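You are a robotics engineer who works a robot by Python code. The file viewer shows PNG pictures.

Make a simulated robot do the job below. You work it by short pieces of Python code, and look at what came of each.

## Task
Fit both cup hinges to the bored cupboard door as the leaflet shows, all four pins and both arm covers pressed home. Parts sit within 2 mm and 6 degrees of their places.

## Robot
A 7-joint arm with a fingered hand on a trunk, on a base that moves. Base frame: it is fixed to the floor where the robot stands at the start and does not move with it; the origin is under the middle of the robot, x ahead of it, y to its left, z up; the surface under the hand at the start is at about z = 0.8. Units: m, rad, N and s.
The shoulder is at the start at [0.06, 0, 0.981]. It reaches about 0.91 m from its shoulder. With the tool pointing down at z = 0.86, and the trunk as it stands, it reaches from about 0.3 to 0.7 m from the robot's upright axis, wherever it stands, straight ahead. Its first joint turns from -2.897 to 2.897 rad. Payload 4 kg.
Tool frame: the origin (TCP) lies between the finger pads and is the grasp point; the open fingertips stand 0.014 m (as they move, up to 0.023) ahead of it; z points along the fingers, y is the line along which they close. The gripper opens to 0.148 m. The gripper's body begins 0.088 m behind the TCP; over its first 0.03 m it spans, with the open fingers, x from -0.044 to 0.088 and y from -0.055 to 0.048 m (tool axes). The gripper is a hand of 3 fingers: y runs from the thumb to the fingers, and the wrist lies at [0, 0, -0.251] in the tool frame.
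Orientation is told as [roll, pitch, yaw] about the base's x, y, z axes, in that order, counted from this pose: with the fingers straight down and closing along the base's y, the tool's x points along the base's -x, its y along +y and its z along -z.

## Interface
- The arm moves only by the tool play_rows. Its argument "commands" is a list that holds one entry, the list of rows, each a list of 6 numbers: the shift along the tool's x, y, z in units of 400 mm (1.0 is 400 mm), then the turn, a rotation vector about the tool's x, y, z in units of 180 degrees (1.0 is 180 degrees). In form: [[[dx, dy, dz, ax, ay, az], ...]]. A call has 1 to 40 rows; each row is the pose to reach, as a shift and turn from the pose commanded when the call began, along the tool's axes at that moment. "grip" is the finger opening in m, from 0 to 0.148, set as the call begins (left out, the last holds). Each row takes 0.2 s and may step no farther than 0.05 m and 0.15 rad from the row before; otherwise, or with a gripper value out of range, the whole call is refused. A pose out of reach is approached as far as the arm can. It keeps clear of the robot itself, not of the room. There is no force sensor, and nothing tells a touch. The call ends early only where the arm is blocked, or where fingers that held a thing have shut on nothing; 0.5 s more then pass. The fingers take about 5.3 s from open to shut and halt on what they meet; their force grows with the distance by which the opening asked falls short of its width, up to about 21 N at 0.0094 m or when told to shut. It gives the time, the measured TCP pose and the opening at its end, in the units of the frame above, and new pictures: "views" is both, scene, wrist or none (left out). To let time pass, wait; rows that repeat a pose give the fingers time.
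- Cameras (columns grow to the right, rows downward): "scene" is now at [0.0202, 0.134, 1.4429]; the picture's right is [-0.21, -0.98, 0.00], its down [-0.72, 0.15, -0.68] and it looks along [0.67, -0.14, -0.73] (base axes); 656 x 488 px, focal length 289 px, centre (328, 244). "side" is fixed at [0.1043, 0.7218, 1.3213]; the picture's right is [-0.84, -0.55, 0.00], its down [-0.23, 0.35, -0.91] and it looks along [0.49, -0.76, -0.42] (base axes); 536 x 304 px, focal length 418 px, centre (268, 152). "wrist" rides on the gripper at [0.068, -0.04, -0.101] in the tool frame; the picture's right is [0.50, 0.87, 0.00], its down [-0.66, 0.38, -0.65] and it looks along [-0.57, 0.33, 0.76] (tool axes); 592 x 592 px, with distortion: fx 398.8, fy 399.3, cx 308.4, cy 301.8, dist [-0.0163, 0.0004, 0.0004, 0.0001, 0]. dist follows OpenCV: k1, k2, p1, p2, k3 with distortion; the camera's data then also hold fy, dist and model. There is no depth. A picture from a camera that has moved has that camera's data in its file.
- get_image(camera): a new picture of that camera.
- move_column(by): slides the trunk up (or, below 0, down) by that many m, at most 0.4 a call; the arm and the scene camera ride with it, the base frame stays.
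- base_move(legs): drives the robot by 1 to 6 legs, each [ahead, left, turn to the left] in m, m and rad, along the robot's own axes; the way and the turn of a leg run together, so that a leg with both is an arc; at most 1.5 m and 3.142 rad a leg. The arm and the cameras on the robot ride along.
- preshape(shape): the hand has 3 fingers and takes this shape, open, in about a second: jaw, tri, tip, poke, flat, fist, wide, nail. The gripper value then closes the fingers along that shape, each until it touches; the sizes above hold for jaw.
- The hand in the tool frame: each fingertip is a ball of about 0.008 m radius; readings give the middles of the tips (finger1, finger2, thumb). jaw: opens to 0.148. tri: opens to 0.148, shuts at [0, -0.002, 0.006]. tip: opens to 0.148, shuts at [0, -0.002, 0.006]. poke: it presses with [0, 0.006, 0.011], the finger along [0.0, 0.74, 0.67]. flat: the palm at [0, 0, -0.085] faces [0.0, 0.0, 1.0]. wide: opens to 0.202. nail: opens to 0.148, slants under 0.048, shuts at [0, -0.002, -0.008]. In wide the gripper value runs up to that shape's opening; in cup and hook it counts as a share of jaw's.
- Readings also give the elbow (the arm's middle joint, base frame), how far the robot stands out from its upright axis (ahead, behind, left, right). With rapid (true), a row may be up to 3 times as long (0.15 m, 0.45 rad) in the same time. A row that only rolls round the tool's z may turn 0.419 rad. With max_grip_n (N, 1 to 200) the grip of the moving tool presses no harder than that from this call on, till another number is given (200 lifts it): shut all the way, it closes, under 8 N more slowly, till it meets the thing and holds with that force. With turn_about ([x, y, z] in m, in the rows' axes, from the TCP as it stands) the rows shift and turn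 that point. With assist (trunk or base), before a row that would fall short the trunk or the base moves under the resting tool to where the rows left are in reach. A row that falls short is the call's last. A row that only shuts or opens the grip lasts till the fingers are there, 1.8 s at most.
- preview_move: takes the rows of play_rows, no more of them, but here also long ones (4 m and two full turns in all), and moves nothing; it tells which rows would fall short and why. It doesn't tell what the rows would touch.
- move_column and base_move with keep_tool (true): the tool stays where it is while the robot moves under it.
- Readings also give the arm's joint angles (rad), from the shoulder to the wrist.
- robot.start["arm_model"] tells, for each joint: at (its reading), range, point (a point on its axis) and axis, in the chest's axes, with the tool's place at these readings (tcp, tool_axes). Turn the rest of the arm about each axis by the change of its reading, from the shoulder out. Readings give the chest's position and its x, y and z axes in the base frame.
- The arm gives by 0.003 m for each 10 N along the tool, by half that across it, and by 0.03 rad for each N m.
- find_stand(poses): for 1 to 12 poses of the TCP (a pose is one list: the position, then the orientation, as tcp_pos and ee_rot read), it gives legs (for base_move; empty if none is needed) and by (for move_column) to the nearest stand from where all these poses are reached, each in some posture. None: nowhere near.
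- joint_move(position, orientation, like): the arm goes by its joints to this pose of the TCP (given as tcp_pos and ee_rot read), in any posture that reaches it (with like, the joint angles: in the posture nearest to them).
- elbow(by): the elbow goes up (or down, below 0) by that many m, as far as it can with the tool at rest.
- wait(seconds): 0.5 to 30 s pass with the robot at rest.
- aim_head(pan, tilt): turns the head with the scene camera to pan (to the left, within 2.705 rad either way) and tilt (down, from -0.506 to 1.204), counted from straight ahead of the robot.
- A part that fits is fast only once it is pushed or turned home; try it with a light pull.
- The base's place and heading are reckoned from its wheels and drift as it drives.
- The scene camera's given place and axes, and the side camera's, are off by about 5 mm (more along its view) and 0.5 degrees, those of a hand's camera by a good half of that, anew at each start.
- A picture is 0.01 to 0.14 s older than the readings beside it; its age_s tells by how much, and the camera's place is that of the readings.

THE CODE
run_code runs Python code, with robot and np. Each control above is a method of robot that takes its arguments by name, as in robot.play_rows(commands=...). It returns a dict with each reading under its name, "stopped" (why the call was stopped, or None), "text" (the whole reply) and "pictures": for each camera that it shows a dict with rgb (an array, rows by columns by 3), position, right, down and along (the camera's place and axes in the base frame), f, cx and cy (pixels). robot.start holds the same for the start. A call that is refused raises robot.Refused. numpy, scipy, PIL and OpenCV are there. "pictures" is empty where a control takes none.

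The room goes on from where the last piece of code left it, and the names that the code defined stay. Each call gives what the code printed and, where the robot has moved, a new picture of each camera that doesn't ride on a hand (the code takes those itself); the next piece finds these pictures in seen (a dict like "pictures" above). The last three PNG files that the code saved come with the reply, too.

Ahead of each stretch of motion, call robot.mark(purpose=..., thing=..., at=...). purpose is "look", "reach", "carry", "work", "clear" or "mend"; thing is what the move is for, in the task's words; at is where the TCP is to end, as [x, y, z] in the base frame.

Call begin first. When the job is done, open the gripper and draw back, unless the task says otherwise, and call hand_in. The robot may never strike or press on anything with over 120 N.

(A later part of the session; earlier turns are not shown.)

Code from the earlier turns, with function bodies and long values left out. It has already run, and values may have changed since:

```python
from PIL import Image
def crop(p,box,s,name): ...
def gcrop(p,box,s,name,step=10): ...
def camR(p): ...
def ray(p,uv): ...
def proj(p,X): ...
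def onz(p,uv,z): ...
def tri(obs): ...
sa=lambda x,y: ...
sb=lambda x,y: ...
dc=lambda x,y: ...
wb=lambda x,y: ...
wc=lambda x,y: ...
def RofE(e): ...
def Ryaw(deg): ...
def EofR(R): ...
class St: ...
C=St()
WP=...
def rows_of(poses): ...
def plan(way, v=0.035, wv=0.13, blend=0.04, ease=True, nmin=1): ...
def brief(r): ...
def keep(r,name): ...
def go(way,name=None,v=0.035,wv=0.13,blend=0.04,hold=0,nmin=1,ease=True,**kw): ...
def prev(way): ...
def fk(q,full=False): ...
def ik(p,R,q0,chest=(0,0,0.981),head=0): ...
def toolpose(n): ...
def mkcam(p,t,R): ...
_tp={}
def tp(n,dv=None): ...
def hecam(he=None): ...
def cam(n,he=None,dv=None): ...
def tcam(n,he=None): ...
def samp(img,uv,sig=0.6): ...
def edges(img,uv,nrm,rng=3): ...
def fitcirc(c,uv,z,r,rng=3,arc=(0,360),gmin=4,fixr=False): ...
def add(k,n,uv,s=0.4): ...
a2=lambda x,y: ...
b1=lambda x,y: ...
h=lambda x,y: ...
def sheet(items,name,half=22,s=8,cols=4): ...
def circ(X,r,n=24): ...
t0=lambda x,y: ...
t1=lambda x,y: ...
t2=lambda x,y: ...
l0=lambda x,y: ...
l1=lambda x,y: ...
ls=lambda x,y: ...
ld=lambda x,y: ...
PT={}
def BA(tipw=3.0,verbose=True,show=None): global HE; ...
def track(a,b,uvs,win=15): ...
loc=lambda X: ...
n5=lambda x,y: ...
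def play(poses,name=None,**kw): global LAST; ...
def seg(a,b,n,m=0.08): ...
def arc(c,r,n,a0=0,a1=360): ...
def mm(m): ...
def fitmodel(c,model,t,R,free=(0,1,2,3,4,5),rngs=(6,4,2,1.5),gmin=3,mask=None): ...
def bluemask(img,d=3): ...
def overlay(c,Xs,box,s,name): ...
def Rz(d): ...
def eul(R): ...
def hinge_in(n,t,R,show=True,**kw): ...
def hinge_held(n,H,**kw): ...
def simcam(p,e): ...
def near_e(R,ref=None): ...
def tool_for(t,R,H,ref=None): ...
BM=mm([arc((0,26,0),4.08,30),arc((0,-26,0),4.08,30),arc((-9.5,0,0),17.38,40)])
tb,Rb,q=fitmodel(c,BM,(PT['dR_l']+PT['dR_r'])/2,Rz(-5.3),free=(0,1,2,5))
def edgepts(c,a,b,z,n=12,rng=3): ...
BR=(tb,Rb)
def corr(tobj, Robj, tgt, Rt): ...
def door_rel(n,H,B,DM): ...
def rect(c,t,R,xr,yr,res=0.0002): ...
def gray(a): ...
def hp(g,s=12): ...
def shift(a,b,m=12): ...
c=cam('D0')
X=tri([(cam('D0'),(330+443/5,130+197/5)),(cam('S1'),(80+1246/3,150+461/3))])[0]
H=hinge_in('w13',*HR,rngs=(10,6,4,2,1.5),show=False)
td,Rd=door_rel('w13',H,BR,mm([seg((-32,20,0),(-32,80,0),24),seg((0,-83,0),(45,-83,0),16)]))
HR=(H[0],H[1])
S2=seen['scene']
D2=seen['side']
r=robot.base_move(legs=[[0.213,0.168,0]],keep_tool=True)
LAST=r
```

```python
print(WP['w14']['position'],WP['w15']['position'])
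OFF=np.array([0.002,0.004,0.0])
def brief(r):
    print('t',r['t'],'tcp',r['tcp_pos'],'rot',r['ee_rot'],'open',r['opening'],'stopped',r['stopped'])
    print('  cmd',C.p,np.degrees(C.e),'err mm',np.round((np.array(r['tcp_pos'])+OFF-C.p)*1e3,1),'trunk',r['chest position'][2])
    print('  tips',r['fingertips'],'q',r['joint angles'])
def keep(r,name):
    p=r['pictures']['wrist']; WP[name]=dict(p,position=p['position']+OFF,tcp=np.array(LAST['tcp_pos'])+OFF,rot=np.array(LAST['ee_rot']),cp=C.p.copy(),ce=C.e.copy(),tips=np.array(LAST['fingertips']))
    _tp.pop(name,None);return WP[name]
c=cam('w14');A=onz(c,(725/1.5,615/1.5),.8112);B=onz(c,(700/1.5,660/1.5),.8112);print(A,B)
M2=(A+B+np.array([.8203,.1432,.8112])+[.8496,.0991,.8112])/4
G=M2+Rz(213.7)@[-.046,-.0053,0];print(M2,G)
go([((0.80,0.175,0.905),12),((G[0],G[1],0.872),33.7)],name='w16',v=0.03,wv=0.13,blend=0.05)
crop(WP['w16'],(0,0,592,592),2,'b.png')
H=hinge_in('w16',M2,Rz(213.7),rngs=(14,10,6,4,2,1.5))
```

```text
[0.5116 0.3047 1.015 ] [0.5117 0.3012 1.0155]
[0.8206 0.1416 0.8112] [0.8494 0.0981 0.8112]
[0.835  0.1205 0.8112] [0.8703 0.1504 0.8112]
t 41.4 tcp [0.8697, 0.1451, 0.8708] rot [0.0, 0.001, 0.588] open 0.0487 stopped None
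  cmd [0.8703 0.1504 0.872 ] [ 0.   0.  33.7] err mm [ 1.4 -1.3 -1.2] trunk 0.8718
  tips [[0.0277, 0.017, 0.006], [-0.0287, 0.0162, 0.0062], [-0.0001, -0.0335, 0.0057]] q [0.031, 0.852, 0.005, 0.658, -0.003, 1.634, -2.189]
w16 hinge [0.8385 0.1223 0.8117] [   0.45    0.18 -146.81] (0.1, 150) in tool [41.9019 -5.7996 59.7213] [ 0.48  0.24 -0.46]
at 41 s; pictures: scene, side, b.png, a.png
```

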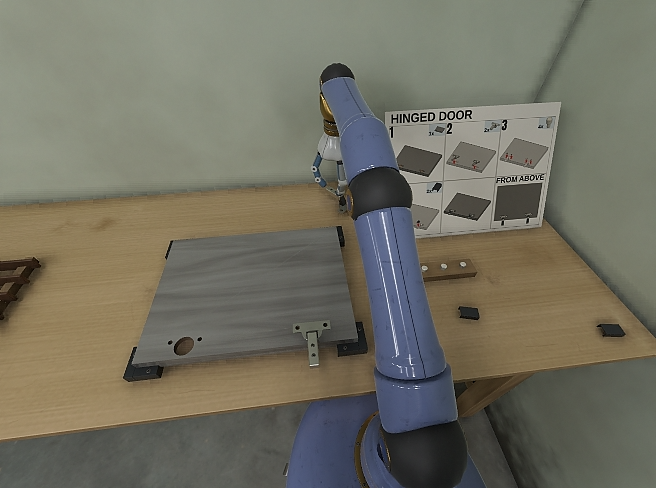

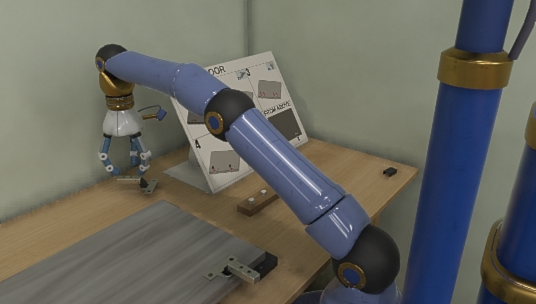

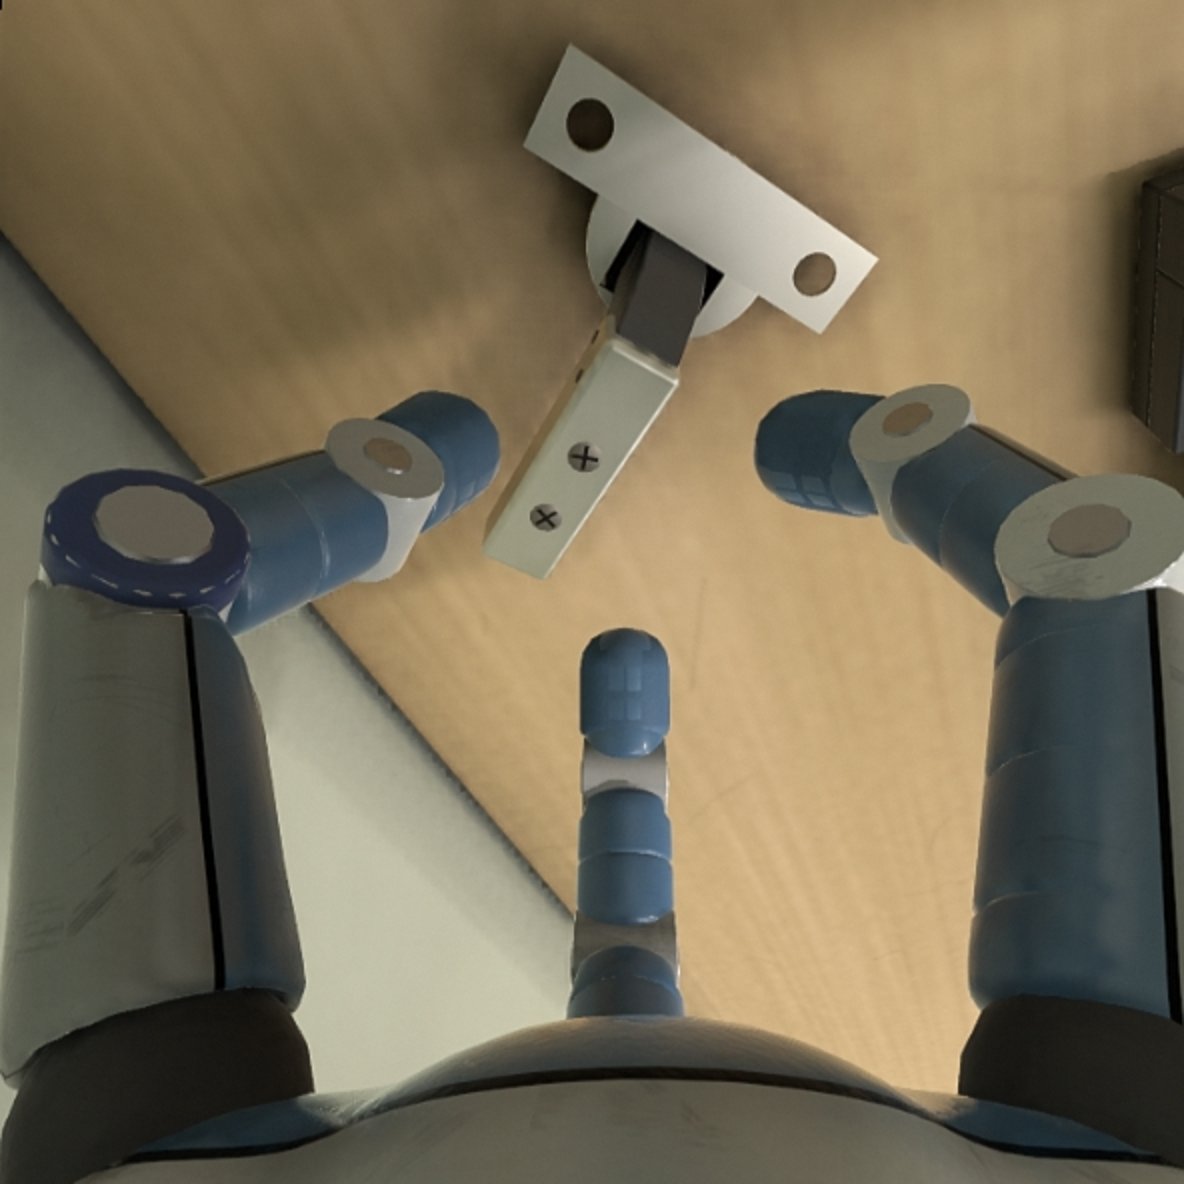

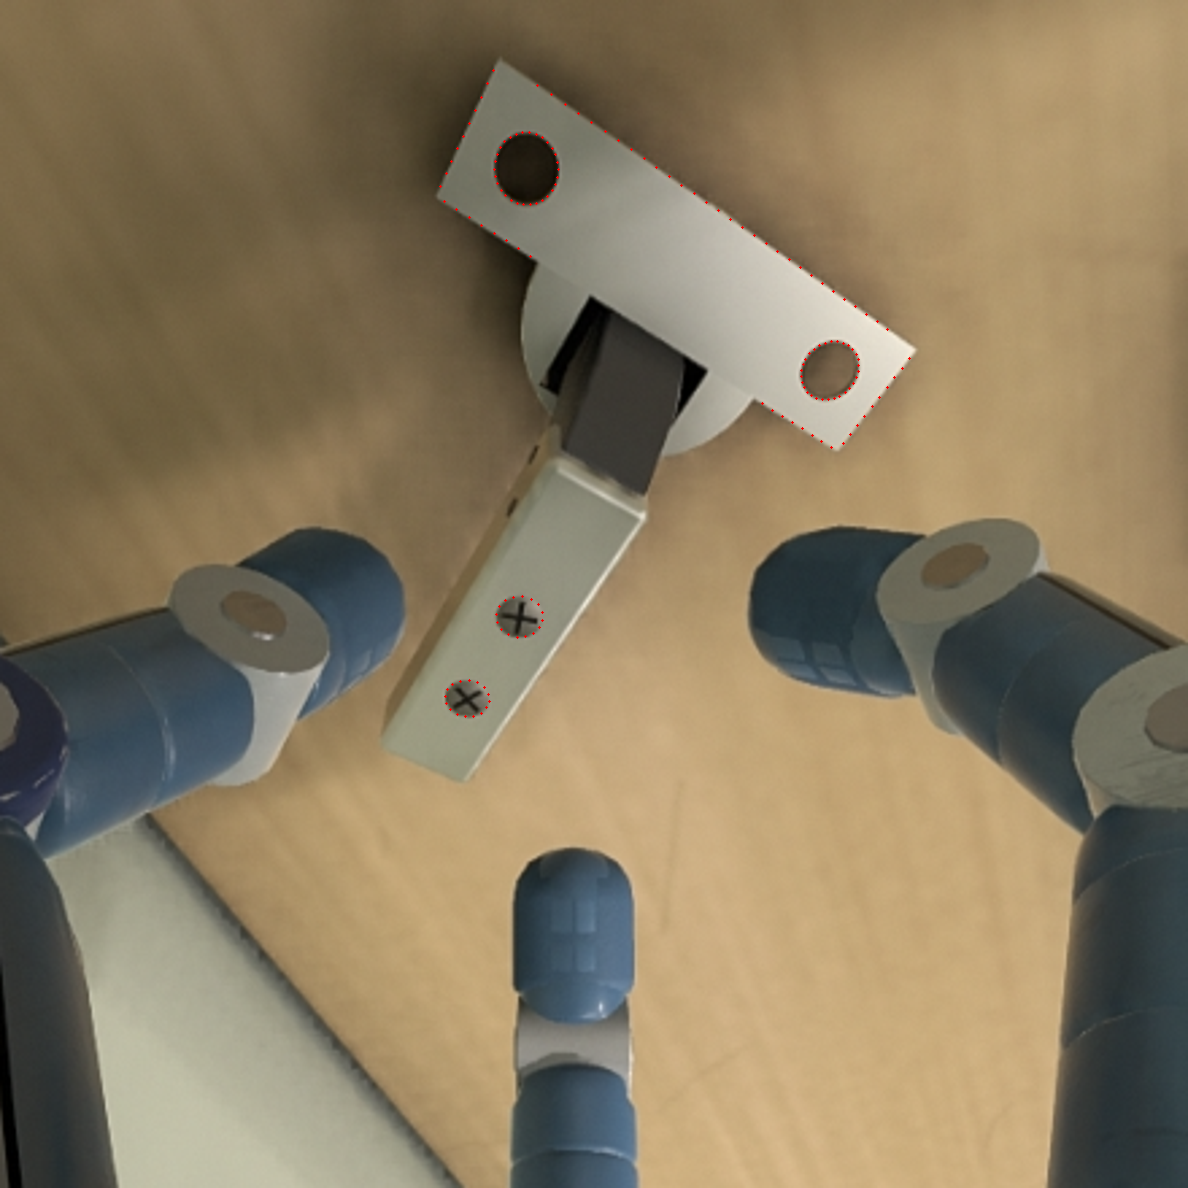

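```python
H2=(H[0],H[1])
G=C.p+RofE(C.e)@(H[2]-[.045,-.0052,.0237])
go([(G+[0,0,.02],33.3),(G,33.3)],v=0.012,grip=0.042,blend=0.005,name='w17')
H=hinge_in('w17',*H2,rngs=(10,6,4,2,1.5),show=False)
if np.linalg.norm(H[2]-[.045,-.0052,.0237])<0.0025:
    play([(C.p,C.e)]*5,name='w18',grip=0.019)
    H=hinge_in('w18',*H2,rngs=(10,6,4,2,1.5))
```

```text
t 42.9 tcp [0.8717, 0.149, 0.8348] rot [0.0, 0.002, 0.577] open 0.0413 stopped None
  cmd [0.8732 0.1517 0.836 ] [ 0.   0.  33.3] err mm [ 0.5  1.3 -1.2] trunk 0.8718
  tips [[0.0249, 0.0139, 0.0059], [-0.0245, 0.0138, 0.0059], [0.0005, -0.0288, 0.006]] q [0.031, 0.846, 0.007, 0.78, -0.005, 1.517, -2.176]
w17 hinge [0.8372 0.1226 0.811 ] [   0.18    0.18 -146.68] (0.1, 152) in tool [45.8424 -5.1988 24.0801] [0.21 0.27 0.16]
t 45.0 tcp [0.8717, 0.149, 0.8351] rot [0.0, 0.002, 0.577] open 0.0228 stopped None
  cmd [0.8732 0.1517 0.836 ] [ 0.   0.  33.3] err mm [ 0.5  1.3 -0.9] trunk 0.8718
  tips [[0.0063, 0.0075, 0.0016], [-0.0074, 0.0082, 0.0019], [0.0004, -0.0205, 0.0043]] q [0.031, 0.846, 0.007, 0.78, -0.005, 1.517, -2.176]
w18 hinge [0.8359 0.1236 0.8129] [  -6.11   -1.33 -146.87] (0.11, 156) in tool [46.3597 -3.6853 22.3537] [-6.1  -1.25 -0.03]
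at 45 s; pictures: scene, side, a.png
```

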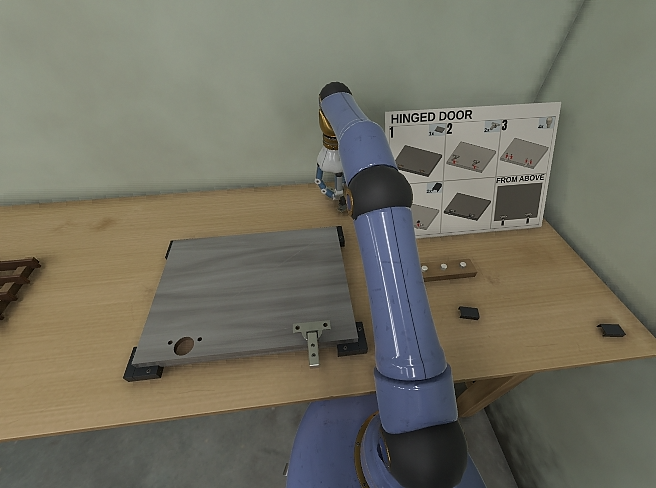

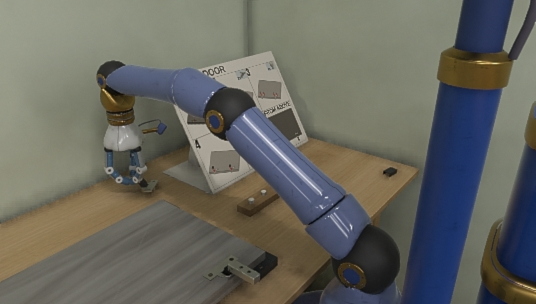

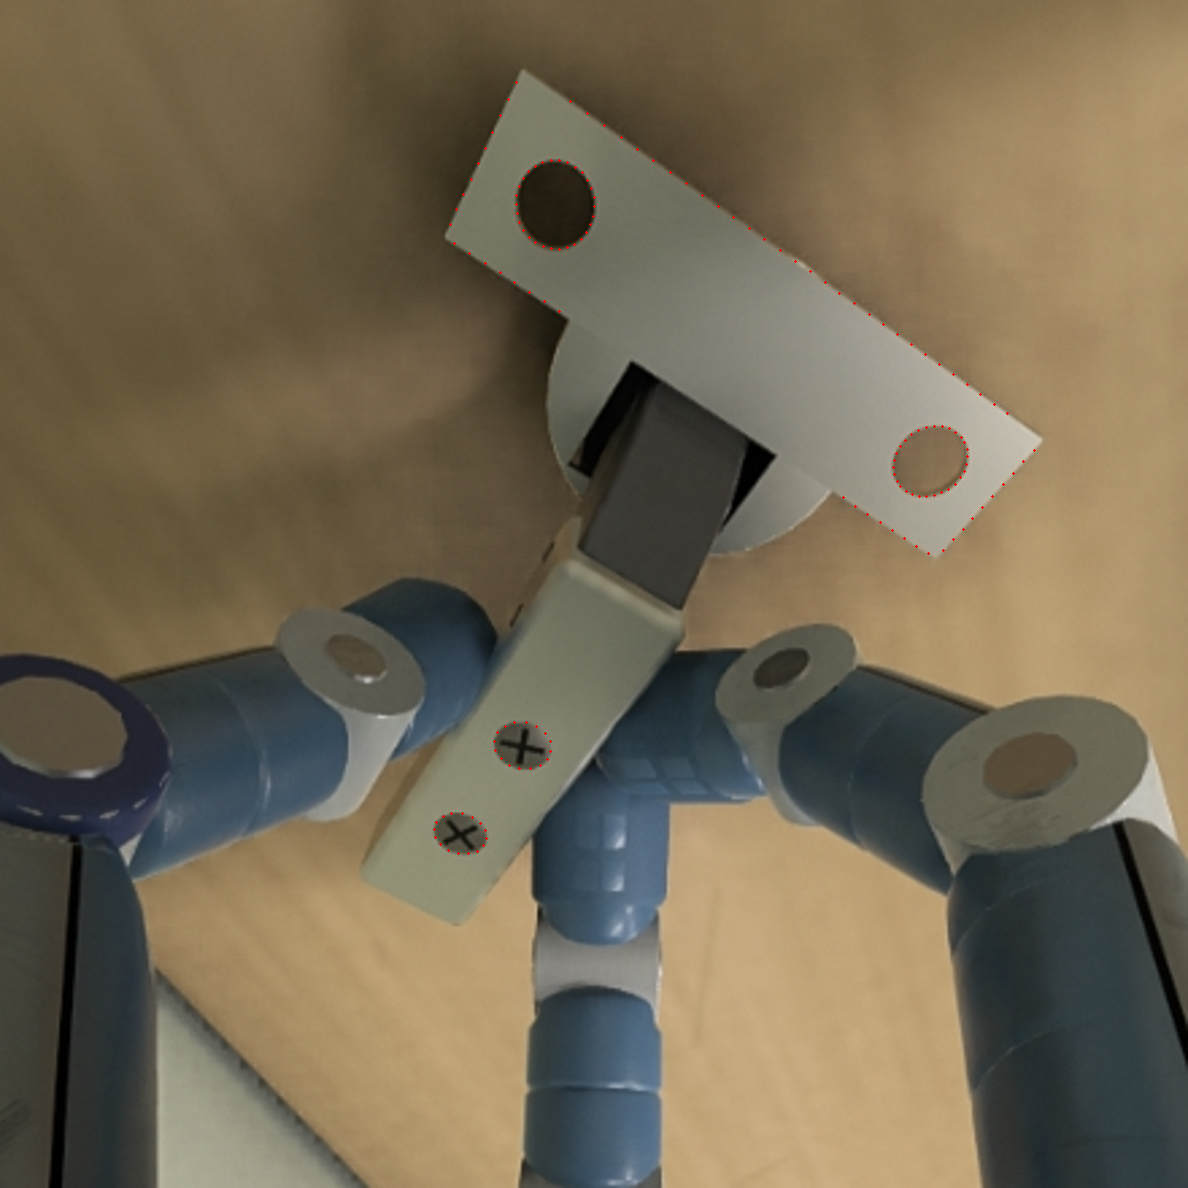

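```python
robot.mark(purpose='carry',thing='far cup hinge to the left bore',at=[0.460,0.510,0.857])
go([((0.868,0.154,0.883),33.3),((0.83,0.20,0.905),10),((0.71,0.385,0.907),-110)],name='w19',v=0.025,wv=0.12,blend=0.022)
H=hinge_held('w19',H,rngs=(14,10,6,4,2,1.5))
if LAST['stopped'] is None and abs(H[2][2]-.026)<.006:
    b0=np.array(LAST['robot x, y, heading'])
    r=robot.base_move(legs=[[-0.15,0,0]]);print(r['text']);LAST=r
```

```text
t 50.5 tcp [0.7081, 0.382, 0.9065] rot [0.002, -0.004, -1.92] open 0.023 stopped None
  cmd [0.71  0.385 0.907] [   0.    0. -110.] err mm [ 0.1  1.  -0.5] trunk 0.8718
  tips [[0.0073, 0.008, 0.0015], [-0.0074, 0.0082, 0.0019], [-0.0003, -0.0201, 0.0063]] q [-0.724, 0.415, -0.382, 1.323, 0.15, 1.433, 0.698]
w19 hinge [0.7218 0.4288 0.8795] [-6.55  3.7  69.77] (0.1, 156) in tool [44.8029 -3.4144 26.7202] [-6.5   3.6  -0.19]
t: 52.0
tcp_pos: [0.5603, 0.3817, 0.9067]
ee_rot: [0.002, -0.002, -1.918]
opening: 0.023
shape: jaw
fingertips: [[0.0073, 0.008, 0.0015], [-0.0074, 0.0082, 0.0019], [-0.0003, -0.0201, 0.0063]]
joint angles: [-0.723, 0.415, -0.382, 1.323, 0.15, 1.433, 0.696]
elbow: [0.258, 0.267, 1.1626]
trunk travel left (down, up): [-0.307, 0.283]
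robot x, y, heading: [0.0642, 0.1671, 0.0]
stands out: [0.549, 0.319, 0.323, 0.294]
chest position: [0.0626, 0.1651, 0.8721]
chest axes: [[1.0, 0.0001, 0.0002], [-0.0001, 1.0, -0.0001], [-0.0002, 0.0001, 1.0]]
head pan, tilt: [-0.209, 0.822]
at 52 s; pictures: scene, side, a.png
```

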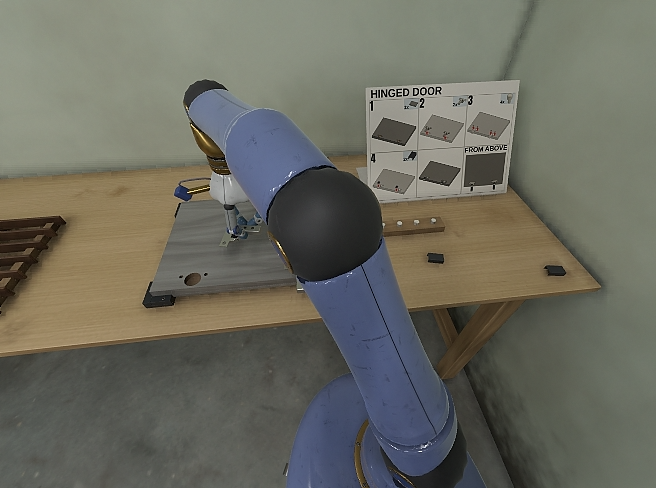

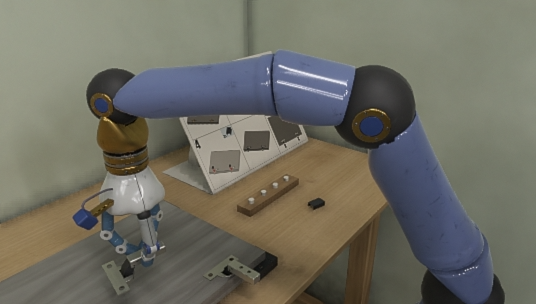

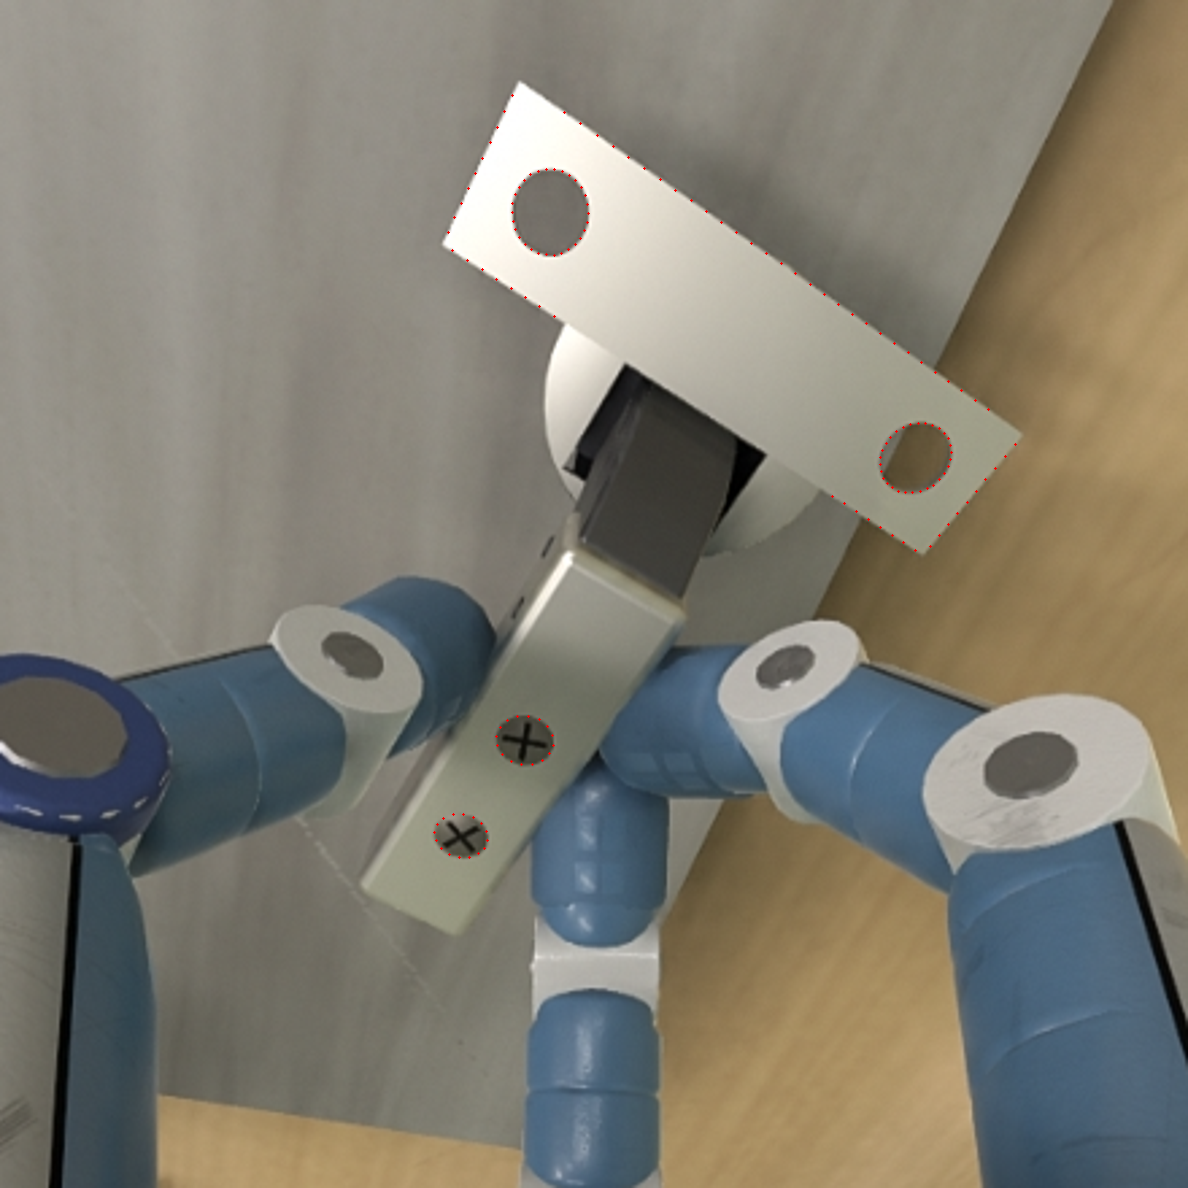

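```python
C.p=np.array([0.5615,0.385,0.907])
ML=(onz(cam('S0'),sb(277,266),tb[2])+onz(cam('S0'),sb(405,253),tb[2]))/2;print(ML,Rb.T@(ML-tb))
p,e=tool_for(ML,Rb,H,-186);e2=near_e(Rz(4)@RofE(e),-180)
go([((ML[0]-.017,ML[1]-.057,0.897),e2)],name='w20',v=0.025,wv=0.12)
H=hinge_held('w20',H,rngs=(10,6,4,2,1.5),show=False)
c=cam('w20');tl,Rl,q=fitmodel(c,BM,ML,Rb,free=(0,1,5),rngs=(14,10,6));tl,Rl,q=fitmodel(c,BM,tl,Rl,free=(0,1,2,5));print(tl,eul(Rl),q,Rb.T@(tl-tb))
overlay(c,[tl+BM[:,:3]@Rl.T],(0,0,592,592),2,'a.png')
```

```text
[0.5059 0.5107 0.8322] [-0.0002  0.2297  0.    ]
t 55.1 tcp [0.4882, 0.4498, 0.8958] rot [-0.11, 0.063, 3.115] open 0.023 stopped None
  cmd [0.4889 0.4537 0.897 ] [  -6.5005    3.5955 -181.5081] err mm [ 1.3  0.1 -1.2] trunk 0.8717
  tips [[0.0073, 0.008, 0.0015], [-0.0074, 0.0082, 0.0019], [-0.0003, -0.0201, 0.0063]] q [-1.051, 0.253, -0.506, 1.6, 0.19, 1.211, 2.101]
w20 hinge [0.535  0.4591 0.873 ] [-0.15  0.11 -1.43] (0.1, 158) in tool [44.7314 -3.3116 26.7948] [-6.56  3.69 -0.32]
[0.5063 0.513  0.8329] [ 0.    0.   -5.41] (0.09, 100) [-0.      0.232   0.0006]
at 55 s; pictures: scene, side, a.png
```

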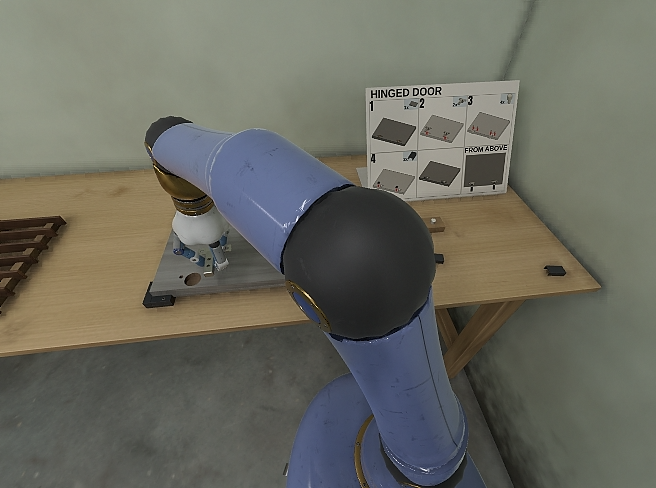

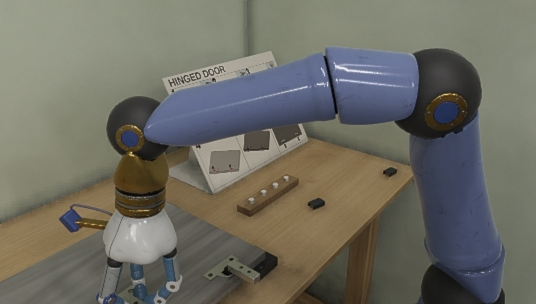

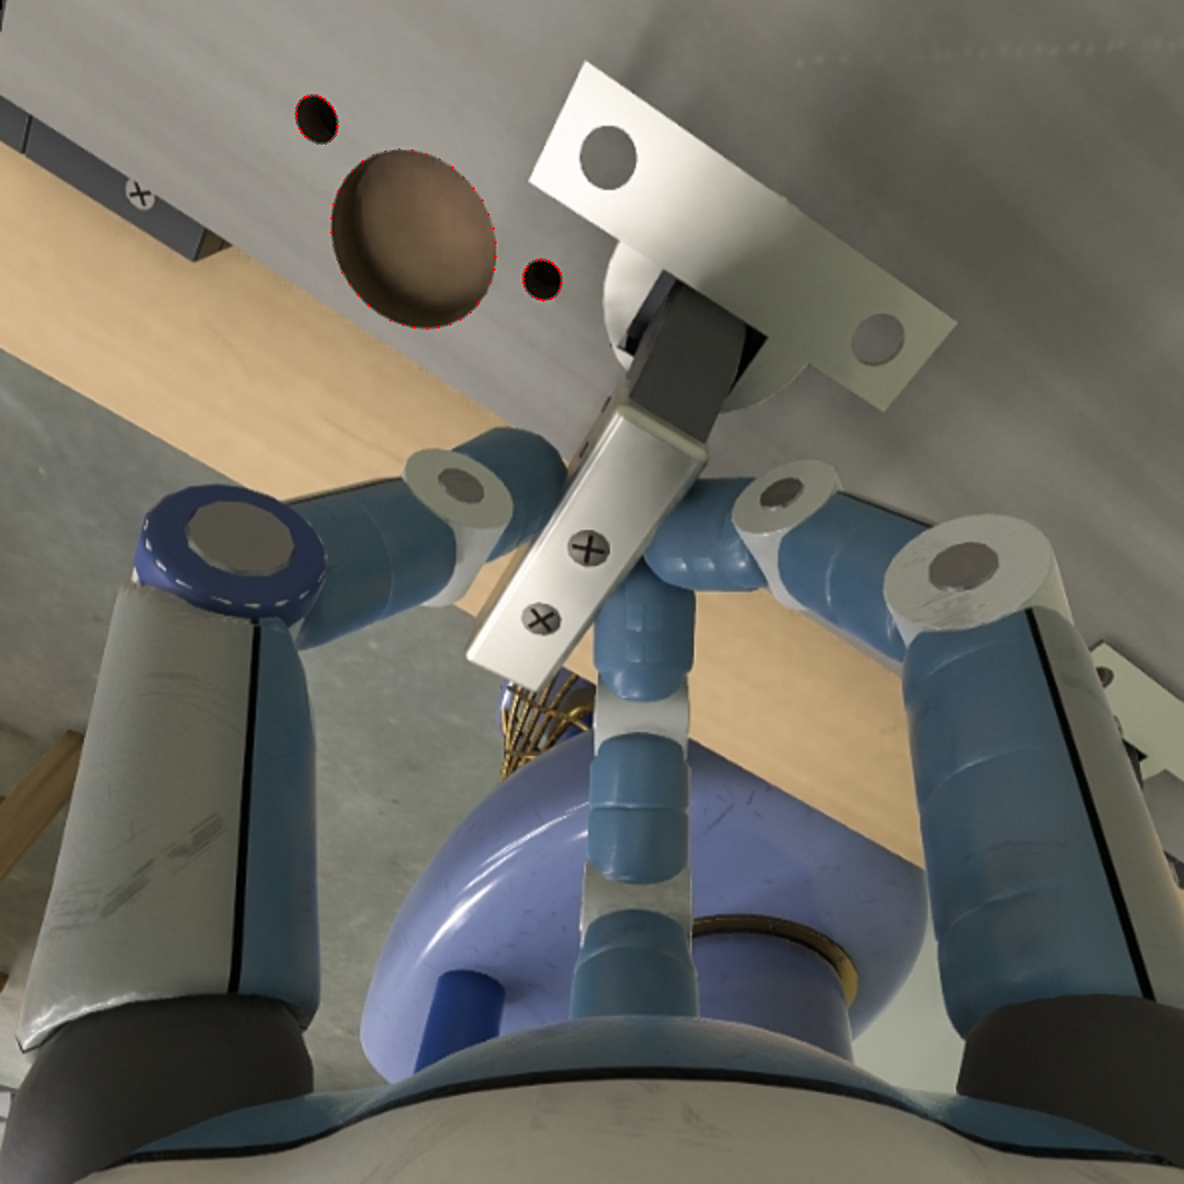

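```python
BL=(tl,Rl)
p,e=corr(H[0],H[1],tl+[0,0,.0165],Rl)
go([(p+[0.003,-0.005,0.012],e),(p,e)],name='w21',v=0.018,hold=1)
H=hinge_held('w21',H,show=False)
c=cam('w21')
DML=mm([seg((-32,20,0),(-32,80,0),24),seg((-32,-16,0),(-32,-25,0),5),arc((0,26,0),4.08,14,120,225),arc((0,-26,0),4.08,10,195,245)])
td,Rd=door_rel('w21',H,BL,DML)
print(tri([(cam('w20'),h(140,194))]+[(c,track(WP['w20']['rgb'],WP['w20']['rgb'],[h(140,194)])[0])])[0] if 0 else '')
overlay(c,[td+DML[:,:3]@Rd.T],(0,0,500,300),2.6,'a.png')
```

```text
t 56.8 tcp [0.4576, 0.5069, 0.8721] rot [-0.114, 0.061, 3.051] open 0.023 stopped None
  cmd [0.4599 0.5108 0.8732] [  -6.648     3.7021 -185.5007] err mm [-0.3  0.1 -1.1] trunk 0.8717
  tips [[0.0073, 0.008, 0.0015], [-0.0074, 0.0082, 0.0019], [-0.0003, -0.0201, 0.0063]] q [-1.148, 0.307, -0.464, 1.6, 0.188, 1.145, 2.302]
w21 hinge [0.5063 0.5128 0.8489] [-0.06  0.16 -5.18] (0.1, 158) in tool [44.7549 -3.3086 26.7751] [-6.6   3.72 -0.31]
 door [0.507  0.5129 0.8329] [ 0.    0.   -5.26] (0.1, 50) hinge-door mm [-0.6817 -0.125  16.0047] [-0.06  0.16  0.08]
at 57 s; pictures: scene, side, a.png
```

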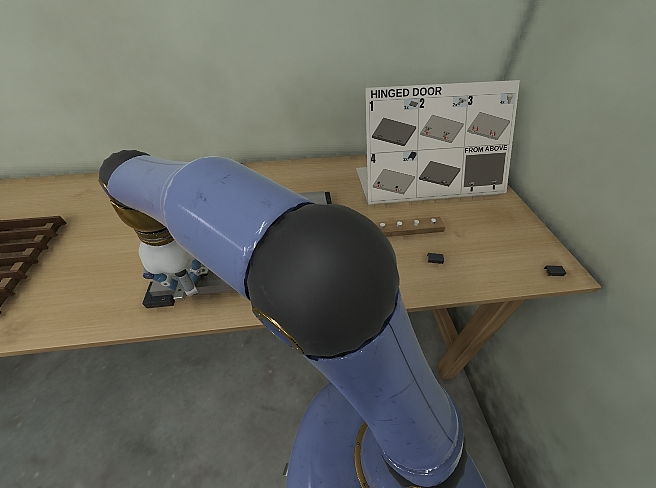

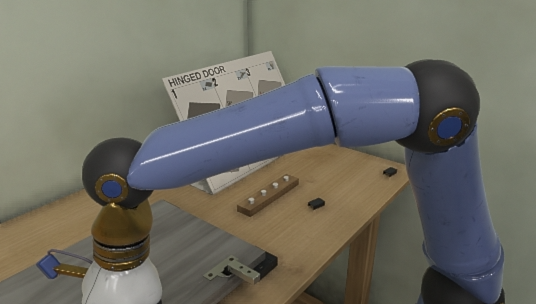

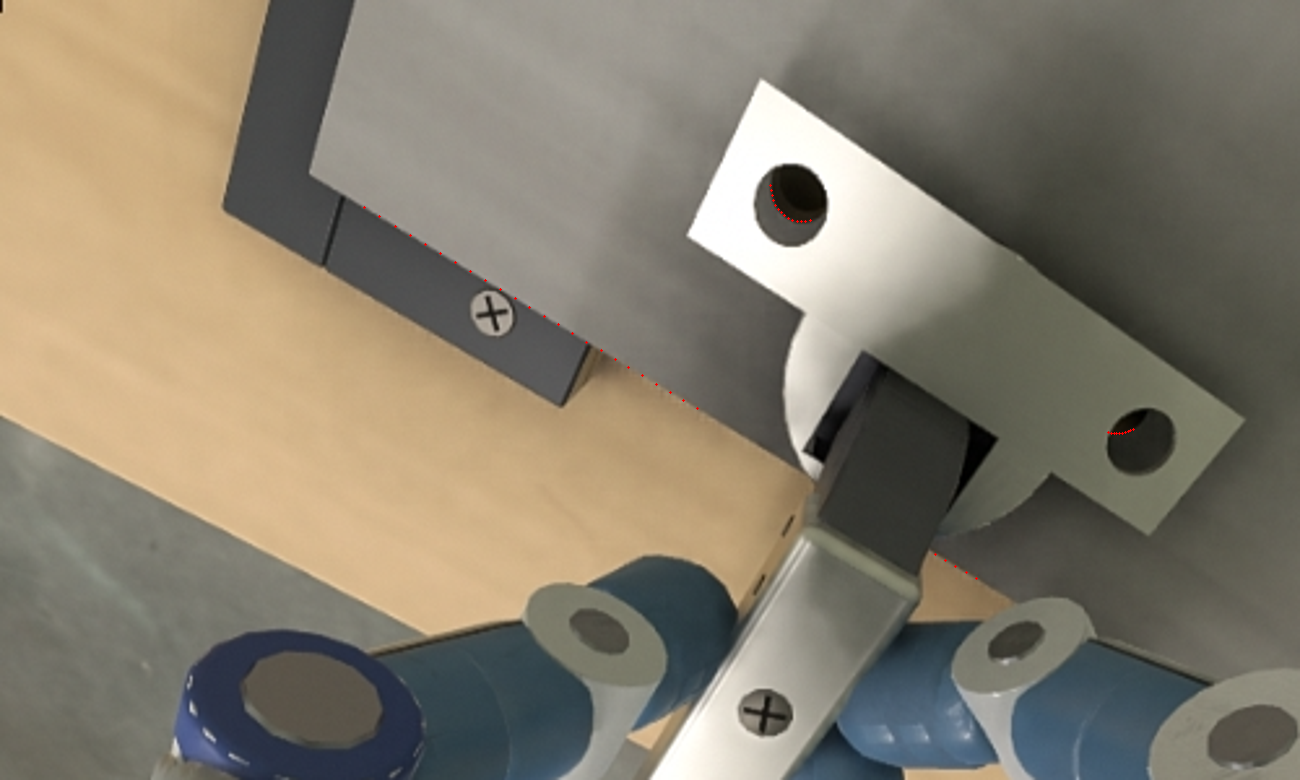

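```python
DML2=mm([seg((-32,20,0),(-32,80,0),24),seg((-32,-16,0),(-32,-25,0),5),seg((-32,83,0),(-14,83,0),14)])
td,Rd,q=fitmodel(c,np.vstack([DML,DML2[-14:]]),td,Rd,free=(0,1,2,5),rngs=(3,2,1.5),gmin=2);print(td,q,Rd.T@(H[0]-td)*1e3)
td,Rd=door_rel('w21',H,BL,np.vstack([DML,DML2[-14:]]))
p,e=corr(H[0],H[1],td+[-0.0001,0,.0148],Rd)
robot.mark(purpose='work',thing='cup hinge into the left bore',at=(p-[0,0,.0132]).tolist())
go([(p,e),(p-[0,0,.0132],e)],name='w22',v=0.002,ease=False,blend=0.001,hold=1)
H=hinge_held('w22',H,rngs=(14,10,6,4,2,1.5));td,Rd=door_rel('w22',H,BL,DML2)
```

```text
[0.5069 0.5129 0.8327] (0.1, 64) [-0.6053 -0.1319 16.2233]
 door [0.507  0.5128 0.8329] [ 0.    0.   -5.24] (0.1, 65) hinge-door mm [-0.6941 -0.0835 16.0047] [-0.06  0.16  0.07]
t 58.8 tcp [0.4595, 0.507, 0.8577] rot [-0.112, 0.069, 3.049] open 0.023 stopped None
  cmd [0.4605 0.5108 0.8587] [  -6.7096    3.8618 -185.5706] err mm [ 1.   0.2 -1. ] trunk 0.8717
  tips [[0.0073, 0.008, 0.0015], [-0.0074, 0.0082, 0.0019], [-0.0003, -0.0201, 0.0063]] q [-1.15, 0.316, -0.461, 1.635, 0.188, 1.098, 2.3]
w22 hinge [0.5071 0.5135 0.835 ] [ 0.05 -0.3  -5.28] (0.09, 158) in tool [44.7335 -3.3033 26.7746] [-6.5   3.64 -0.33]
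 door [0.507  0.5132 0.8329] [ 0.   0.  -5.3] (0.03, 43) hinge-door mm [0.0656 0.3006 2.1296] [ 0.05 -0.3   0.02]
at 59 s; pictures: scene, side, a.png
```

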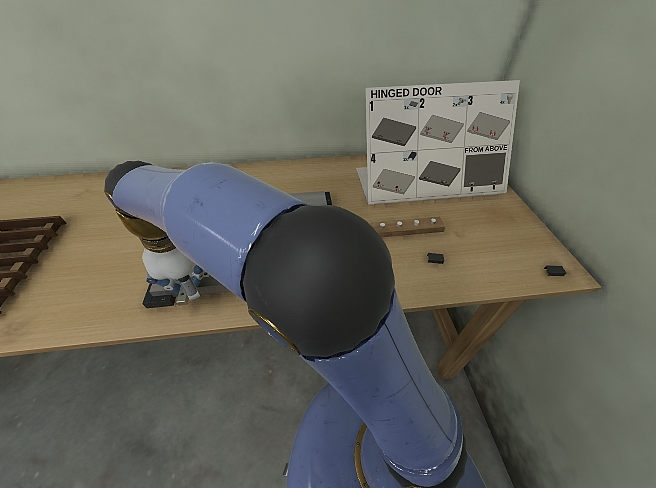

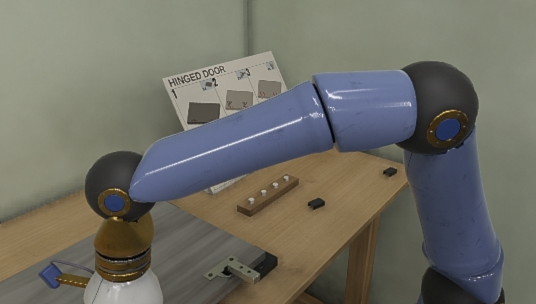

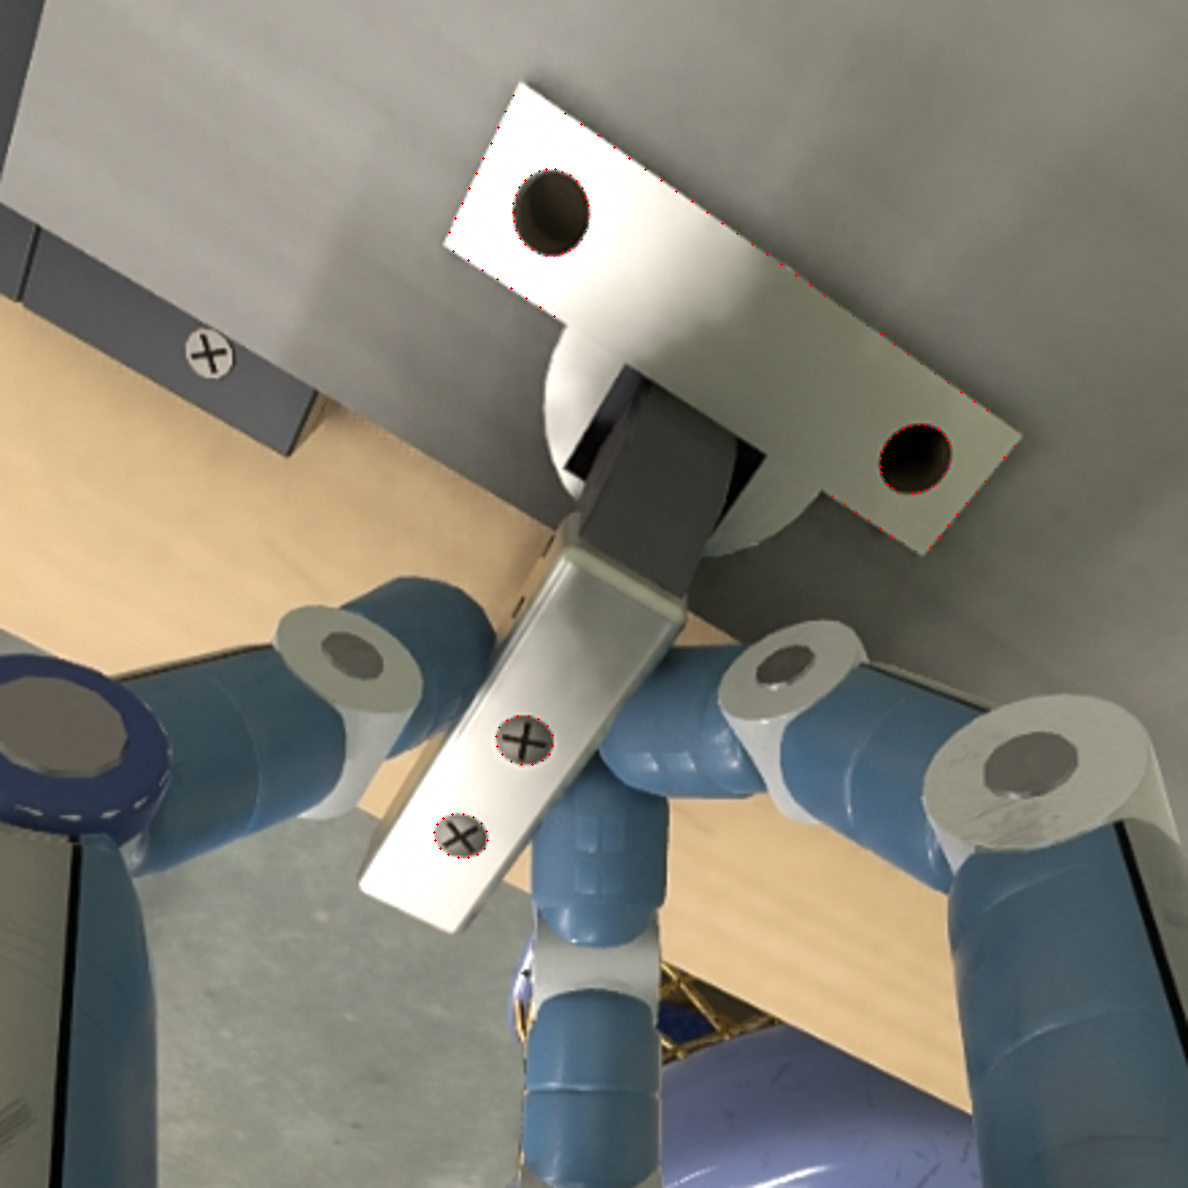

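```python
go([(C.p-[0,0.0001,.0008],C.e)],ease=False)
robot.mark(purpose='clear',thing='cup hinge in the left bore',at=(C.p+[0,0,.045]).tolist())
play([(C.p,C.e)]*4+plan([(C.p+[0.002,0,.045],C.e)],v=0.02),name='w23',grip=0.046)
H=hinge_in('w23',H[0],Rd,rngs=(10,6,4,2,1.5));td,Rd=door_rel('w23',H,BL,DML2)
HL=(H[0],H[1])
sheet([(WP['w23']['rgb'],proj(cam('w23'),HL[0]+HL[1]@[0,y,0]),[]) for y in (.026,-.026)],'b.png',20,12)
```

```text
t 59.0 tcp [0.4595, 0.507, 0.8577] rot [-0.112, 0.069, 3.049] open 0.023 stopped None
  cmd [0.4605 0.5107 0.8579] [  -6.7096    3.8618 -185.5706] err mm [ 1.   0.3 -0.2] trunk 0.8717
  tips [[0.0073, 0.008, 0.0015], [-0.0074, 0.0082, 0.0019], [-0.0003, -0.0201, 0.0063]] q [-1.15, 0.316, -0.461, 1.635, 0.187, 1.098, 2.3]
t 61.8 tcp [0.4603, 0.5076, 0.9022] rot [-0.112, 0.069, 3.049] open 0.047 stopped None
  cmd [0.4625 0.5107 0.9029] [  -6.7096    3.8618 -185.5706] err mm [-0.2  0.9 -0.7] trunk 0.8717
  tips [[0.026, 0.0156, 0.0061], [-0.0267, 0.0158, 0.0066], [-0.0003, -0.0311, 0.0065]] q [-1.143, 0.293, -0.463, 1.524, 0.169, 1.227, 2.316]
w23 hinge [0.5067 0.5126 0.8353] [ 0.36 -0.15 -5.45] (0.1, 158) in tool [39.9133  1.8534 70.3243] [-6.2   3.73 -0.53]
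 door [0.5065 0.5128 0.8329] [ 0.    0.   -5.33] (0.09, 43) hinge-door mm [ 0.2714 -0.0895  2.4023] [ 0.36 -0.15 -0.13]
at 62 s; pictures: scene, side, a.png, b.png
```

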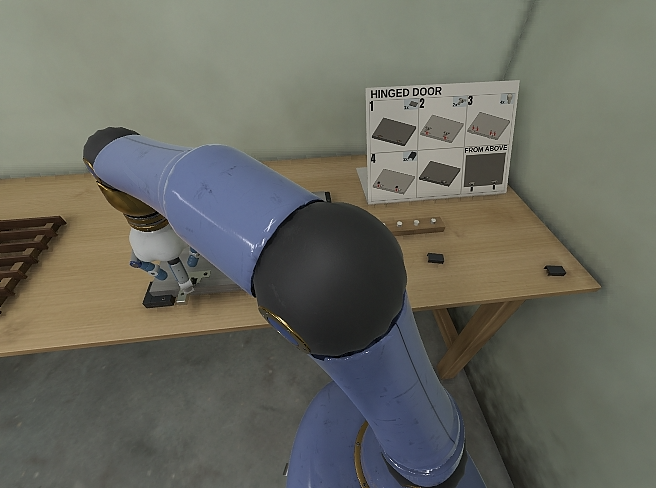

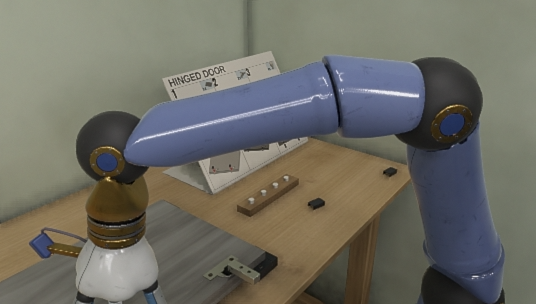

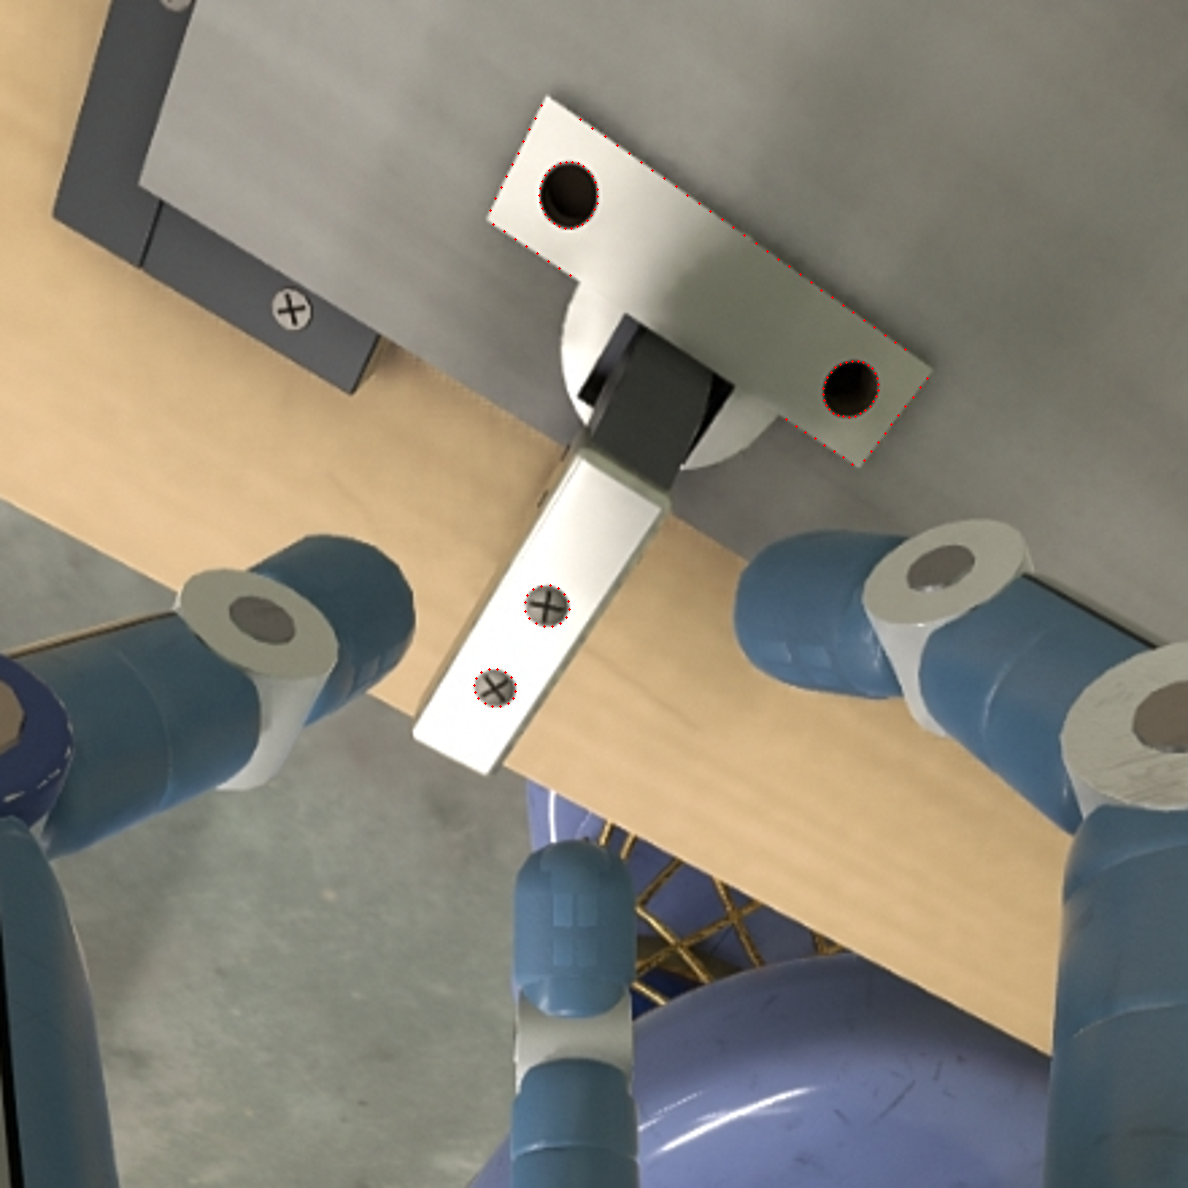

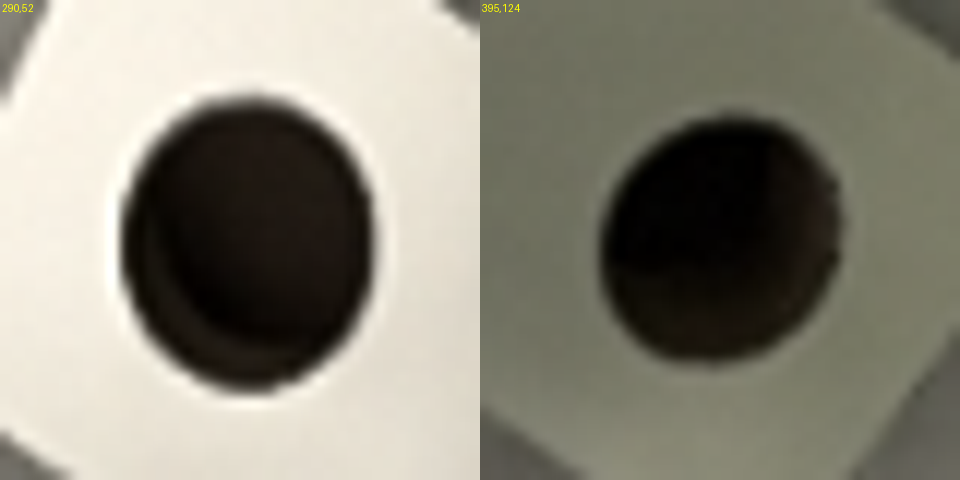

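```python
for k in ('pin1','pin2','pin3'):
    o=fitcirc(cam('w14'),proj(cam('w14'),PT[k]),PT[k][2],.0064,rng=2);print(o[0]-proj(cam('w14'),PT[k]));add(k,'w14',o[0],.4)
print({k:PT[k] for k in ('pin1','pin2','pin3','pin4')})
its=[]
for n,k in (('w2b','pin1'),('w2b','pin2'),('w2b','pin3'),('w14','pin1'),('w0','pin4'),('w1','pin2')):
    c=cam(n);its.append((c['rgb'],proj(c,PT[k]-[0,0,.004]),np.vstack([proj(c,circ(PT[k]-[0,0,d],.0065,30)) for d in (0,.008)])))
sheet(its,'a.png',18,12,3)
c3=lambda x,y:(100+x/3,150+y/3)
print('block top NL',tri([(cam('w2'),c3(1070,315)),(cam('w0'),wb(637,556)),(cam('w14'),(292/1.5,505/1.5))]))
print('block bot NL',tri([(cam('w0'),wb(628,516)),(cam('w14'),(300/1.5,481/1.5))]))
print('block top NR',tri([(cam('w1'),h(517,611)),(cam('w0'),wb(142,292)),(cam('w3'),h(897,844))]))
print('block bot NR',tri([(cam('w1'),h(521,588)),(cam('w0'),wb(141,256)),(cam('w3'),h(885,803))]))
crop(S2,(395,80,455,125),16,'b.png')
crop(D2,(150,120,250,230),9,'c.png')
```

```text
[ 1.0511 -0.1055]
[ 0.9152 -0.0466]
[ 0.7407 -0.0149]
{'pin1': array([0.5804, 0.0544, 0.8242]), 'pin2': array([0.5763, 0.0099, 0.8242]), 'pin3': array([ 0.5721, -0.0347,  0.8242]), 'pin4': array([ 0.5682, -0.0794,  0.8242])}
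block top NL (array([0.564 , 0.0829, 0.8147]), [array([-0.1, -0.9]), array([-0.4,  0.3]), array([-0.6, -0.1])])
block bot NL (array([0.5642, 0.0837, 0.7977]), [array([-0.3,  0.3]), array([-0.5, -0.7])])
block top NR (array([ 0.5454, -0.1049,  0.8154]), [array([-0.3, -0.2]), array([-0.1,  0.4]), array([-0.1, -0.3])])
block bot NR (array([ 0.5458, -0.1049,  0.7991]), [array([-0.3,  0.3]), array([ 0.1, -0.1]), array([ 0.3, -0.3])])
at 62 s; pictures: a.png, b.png, c.png
```

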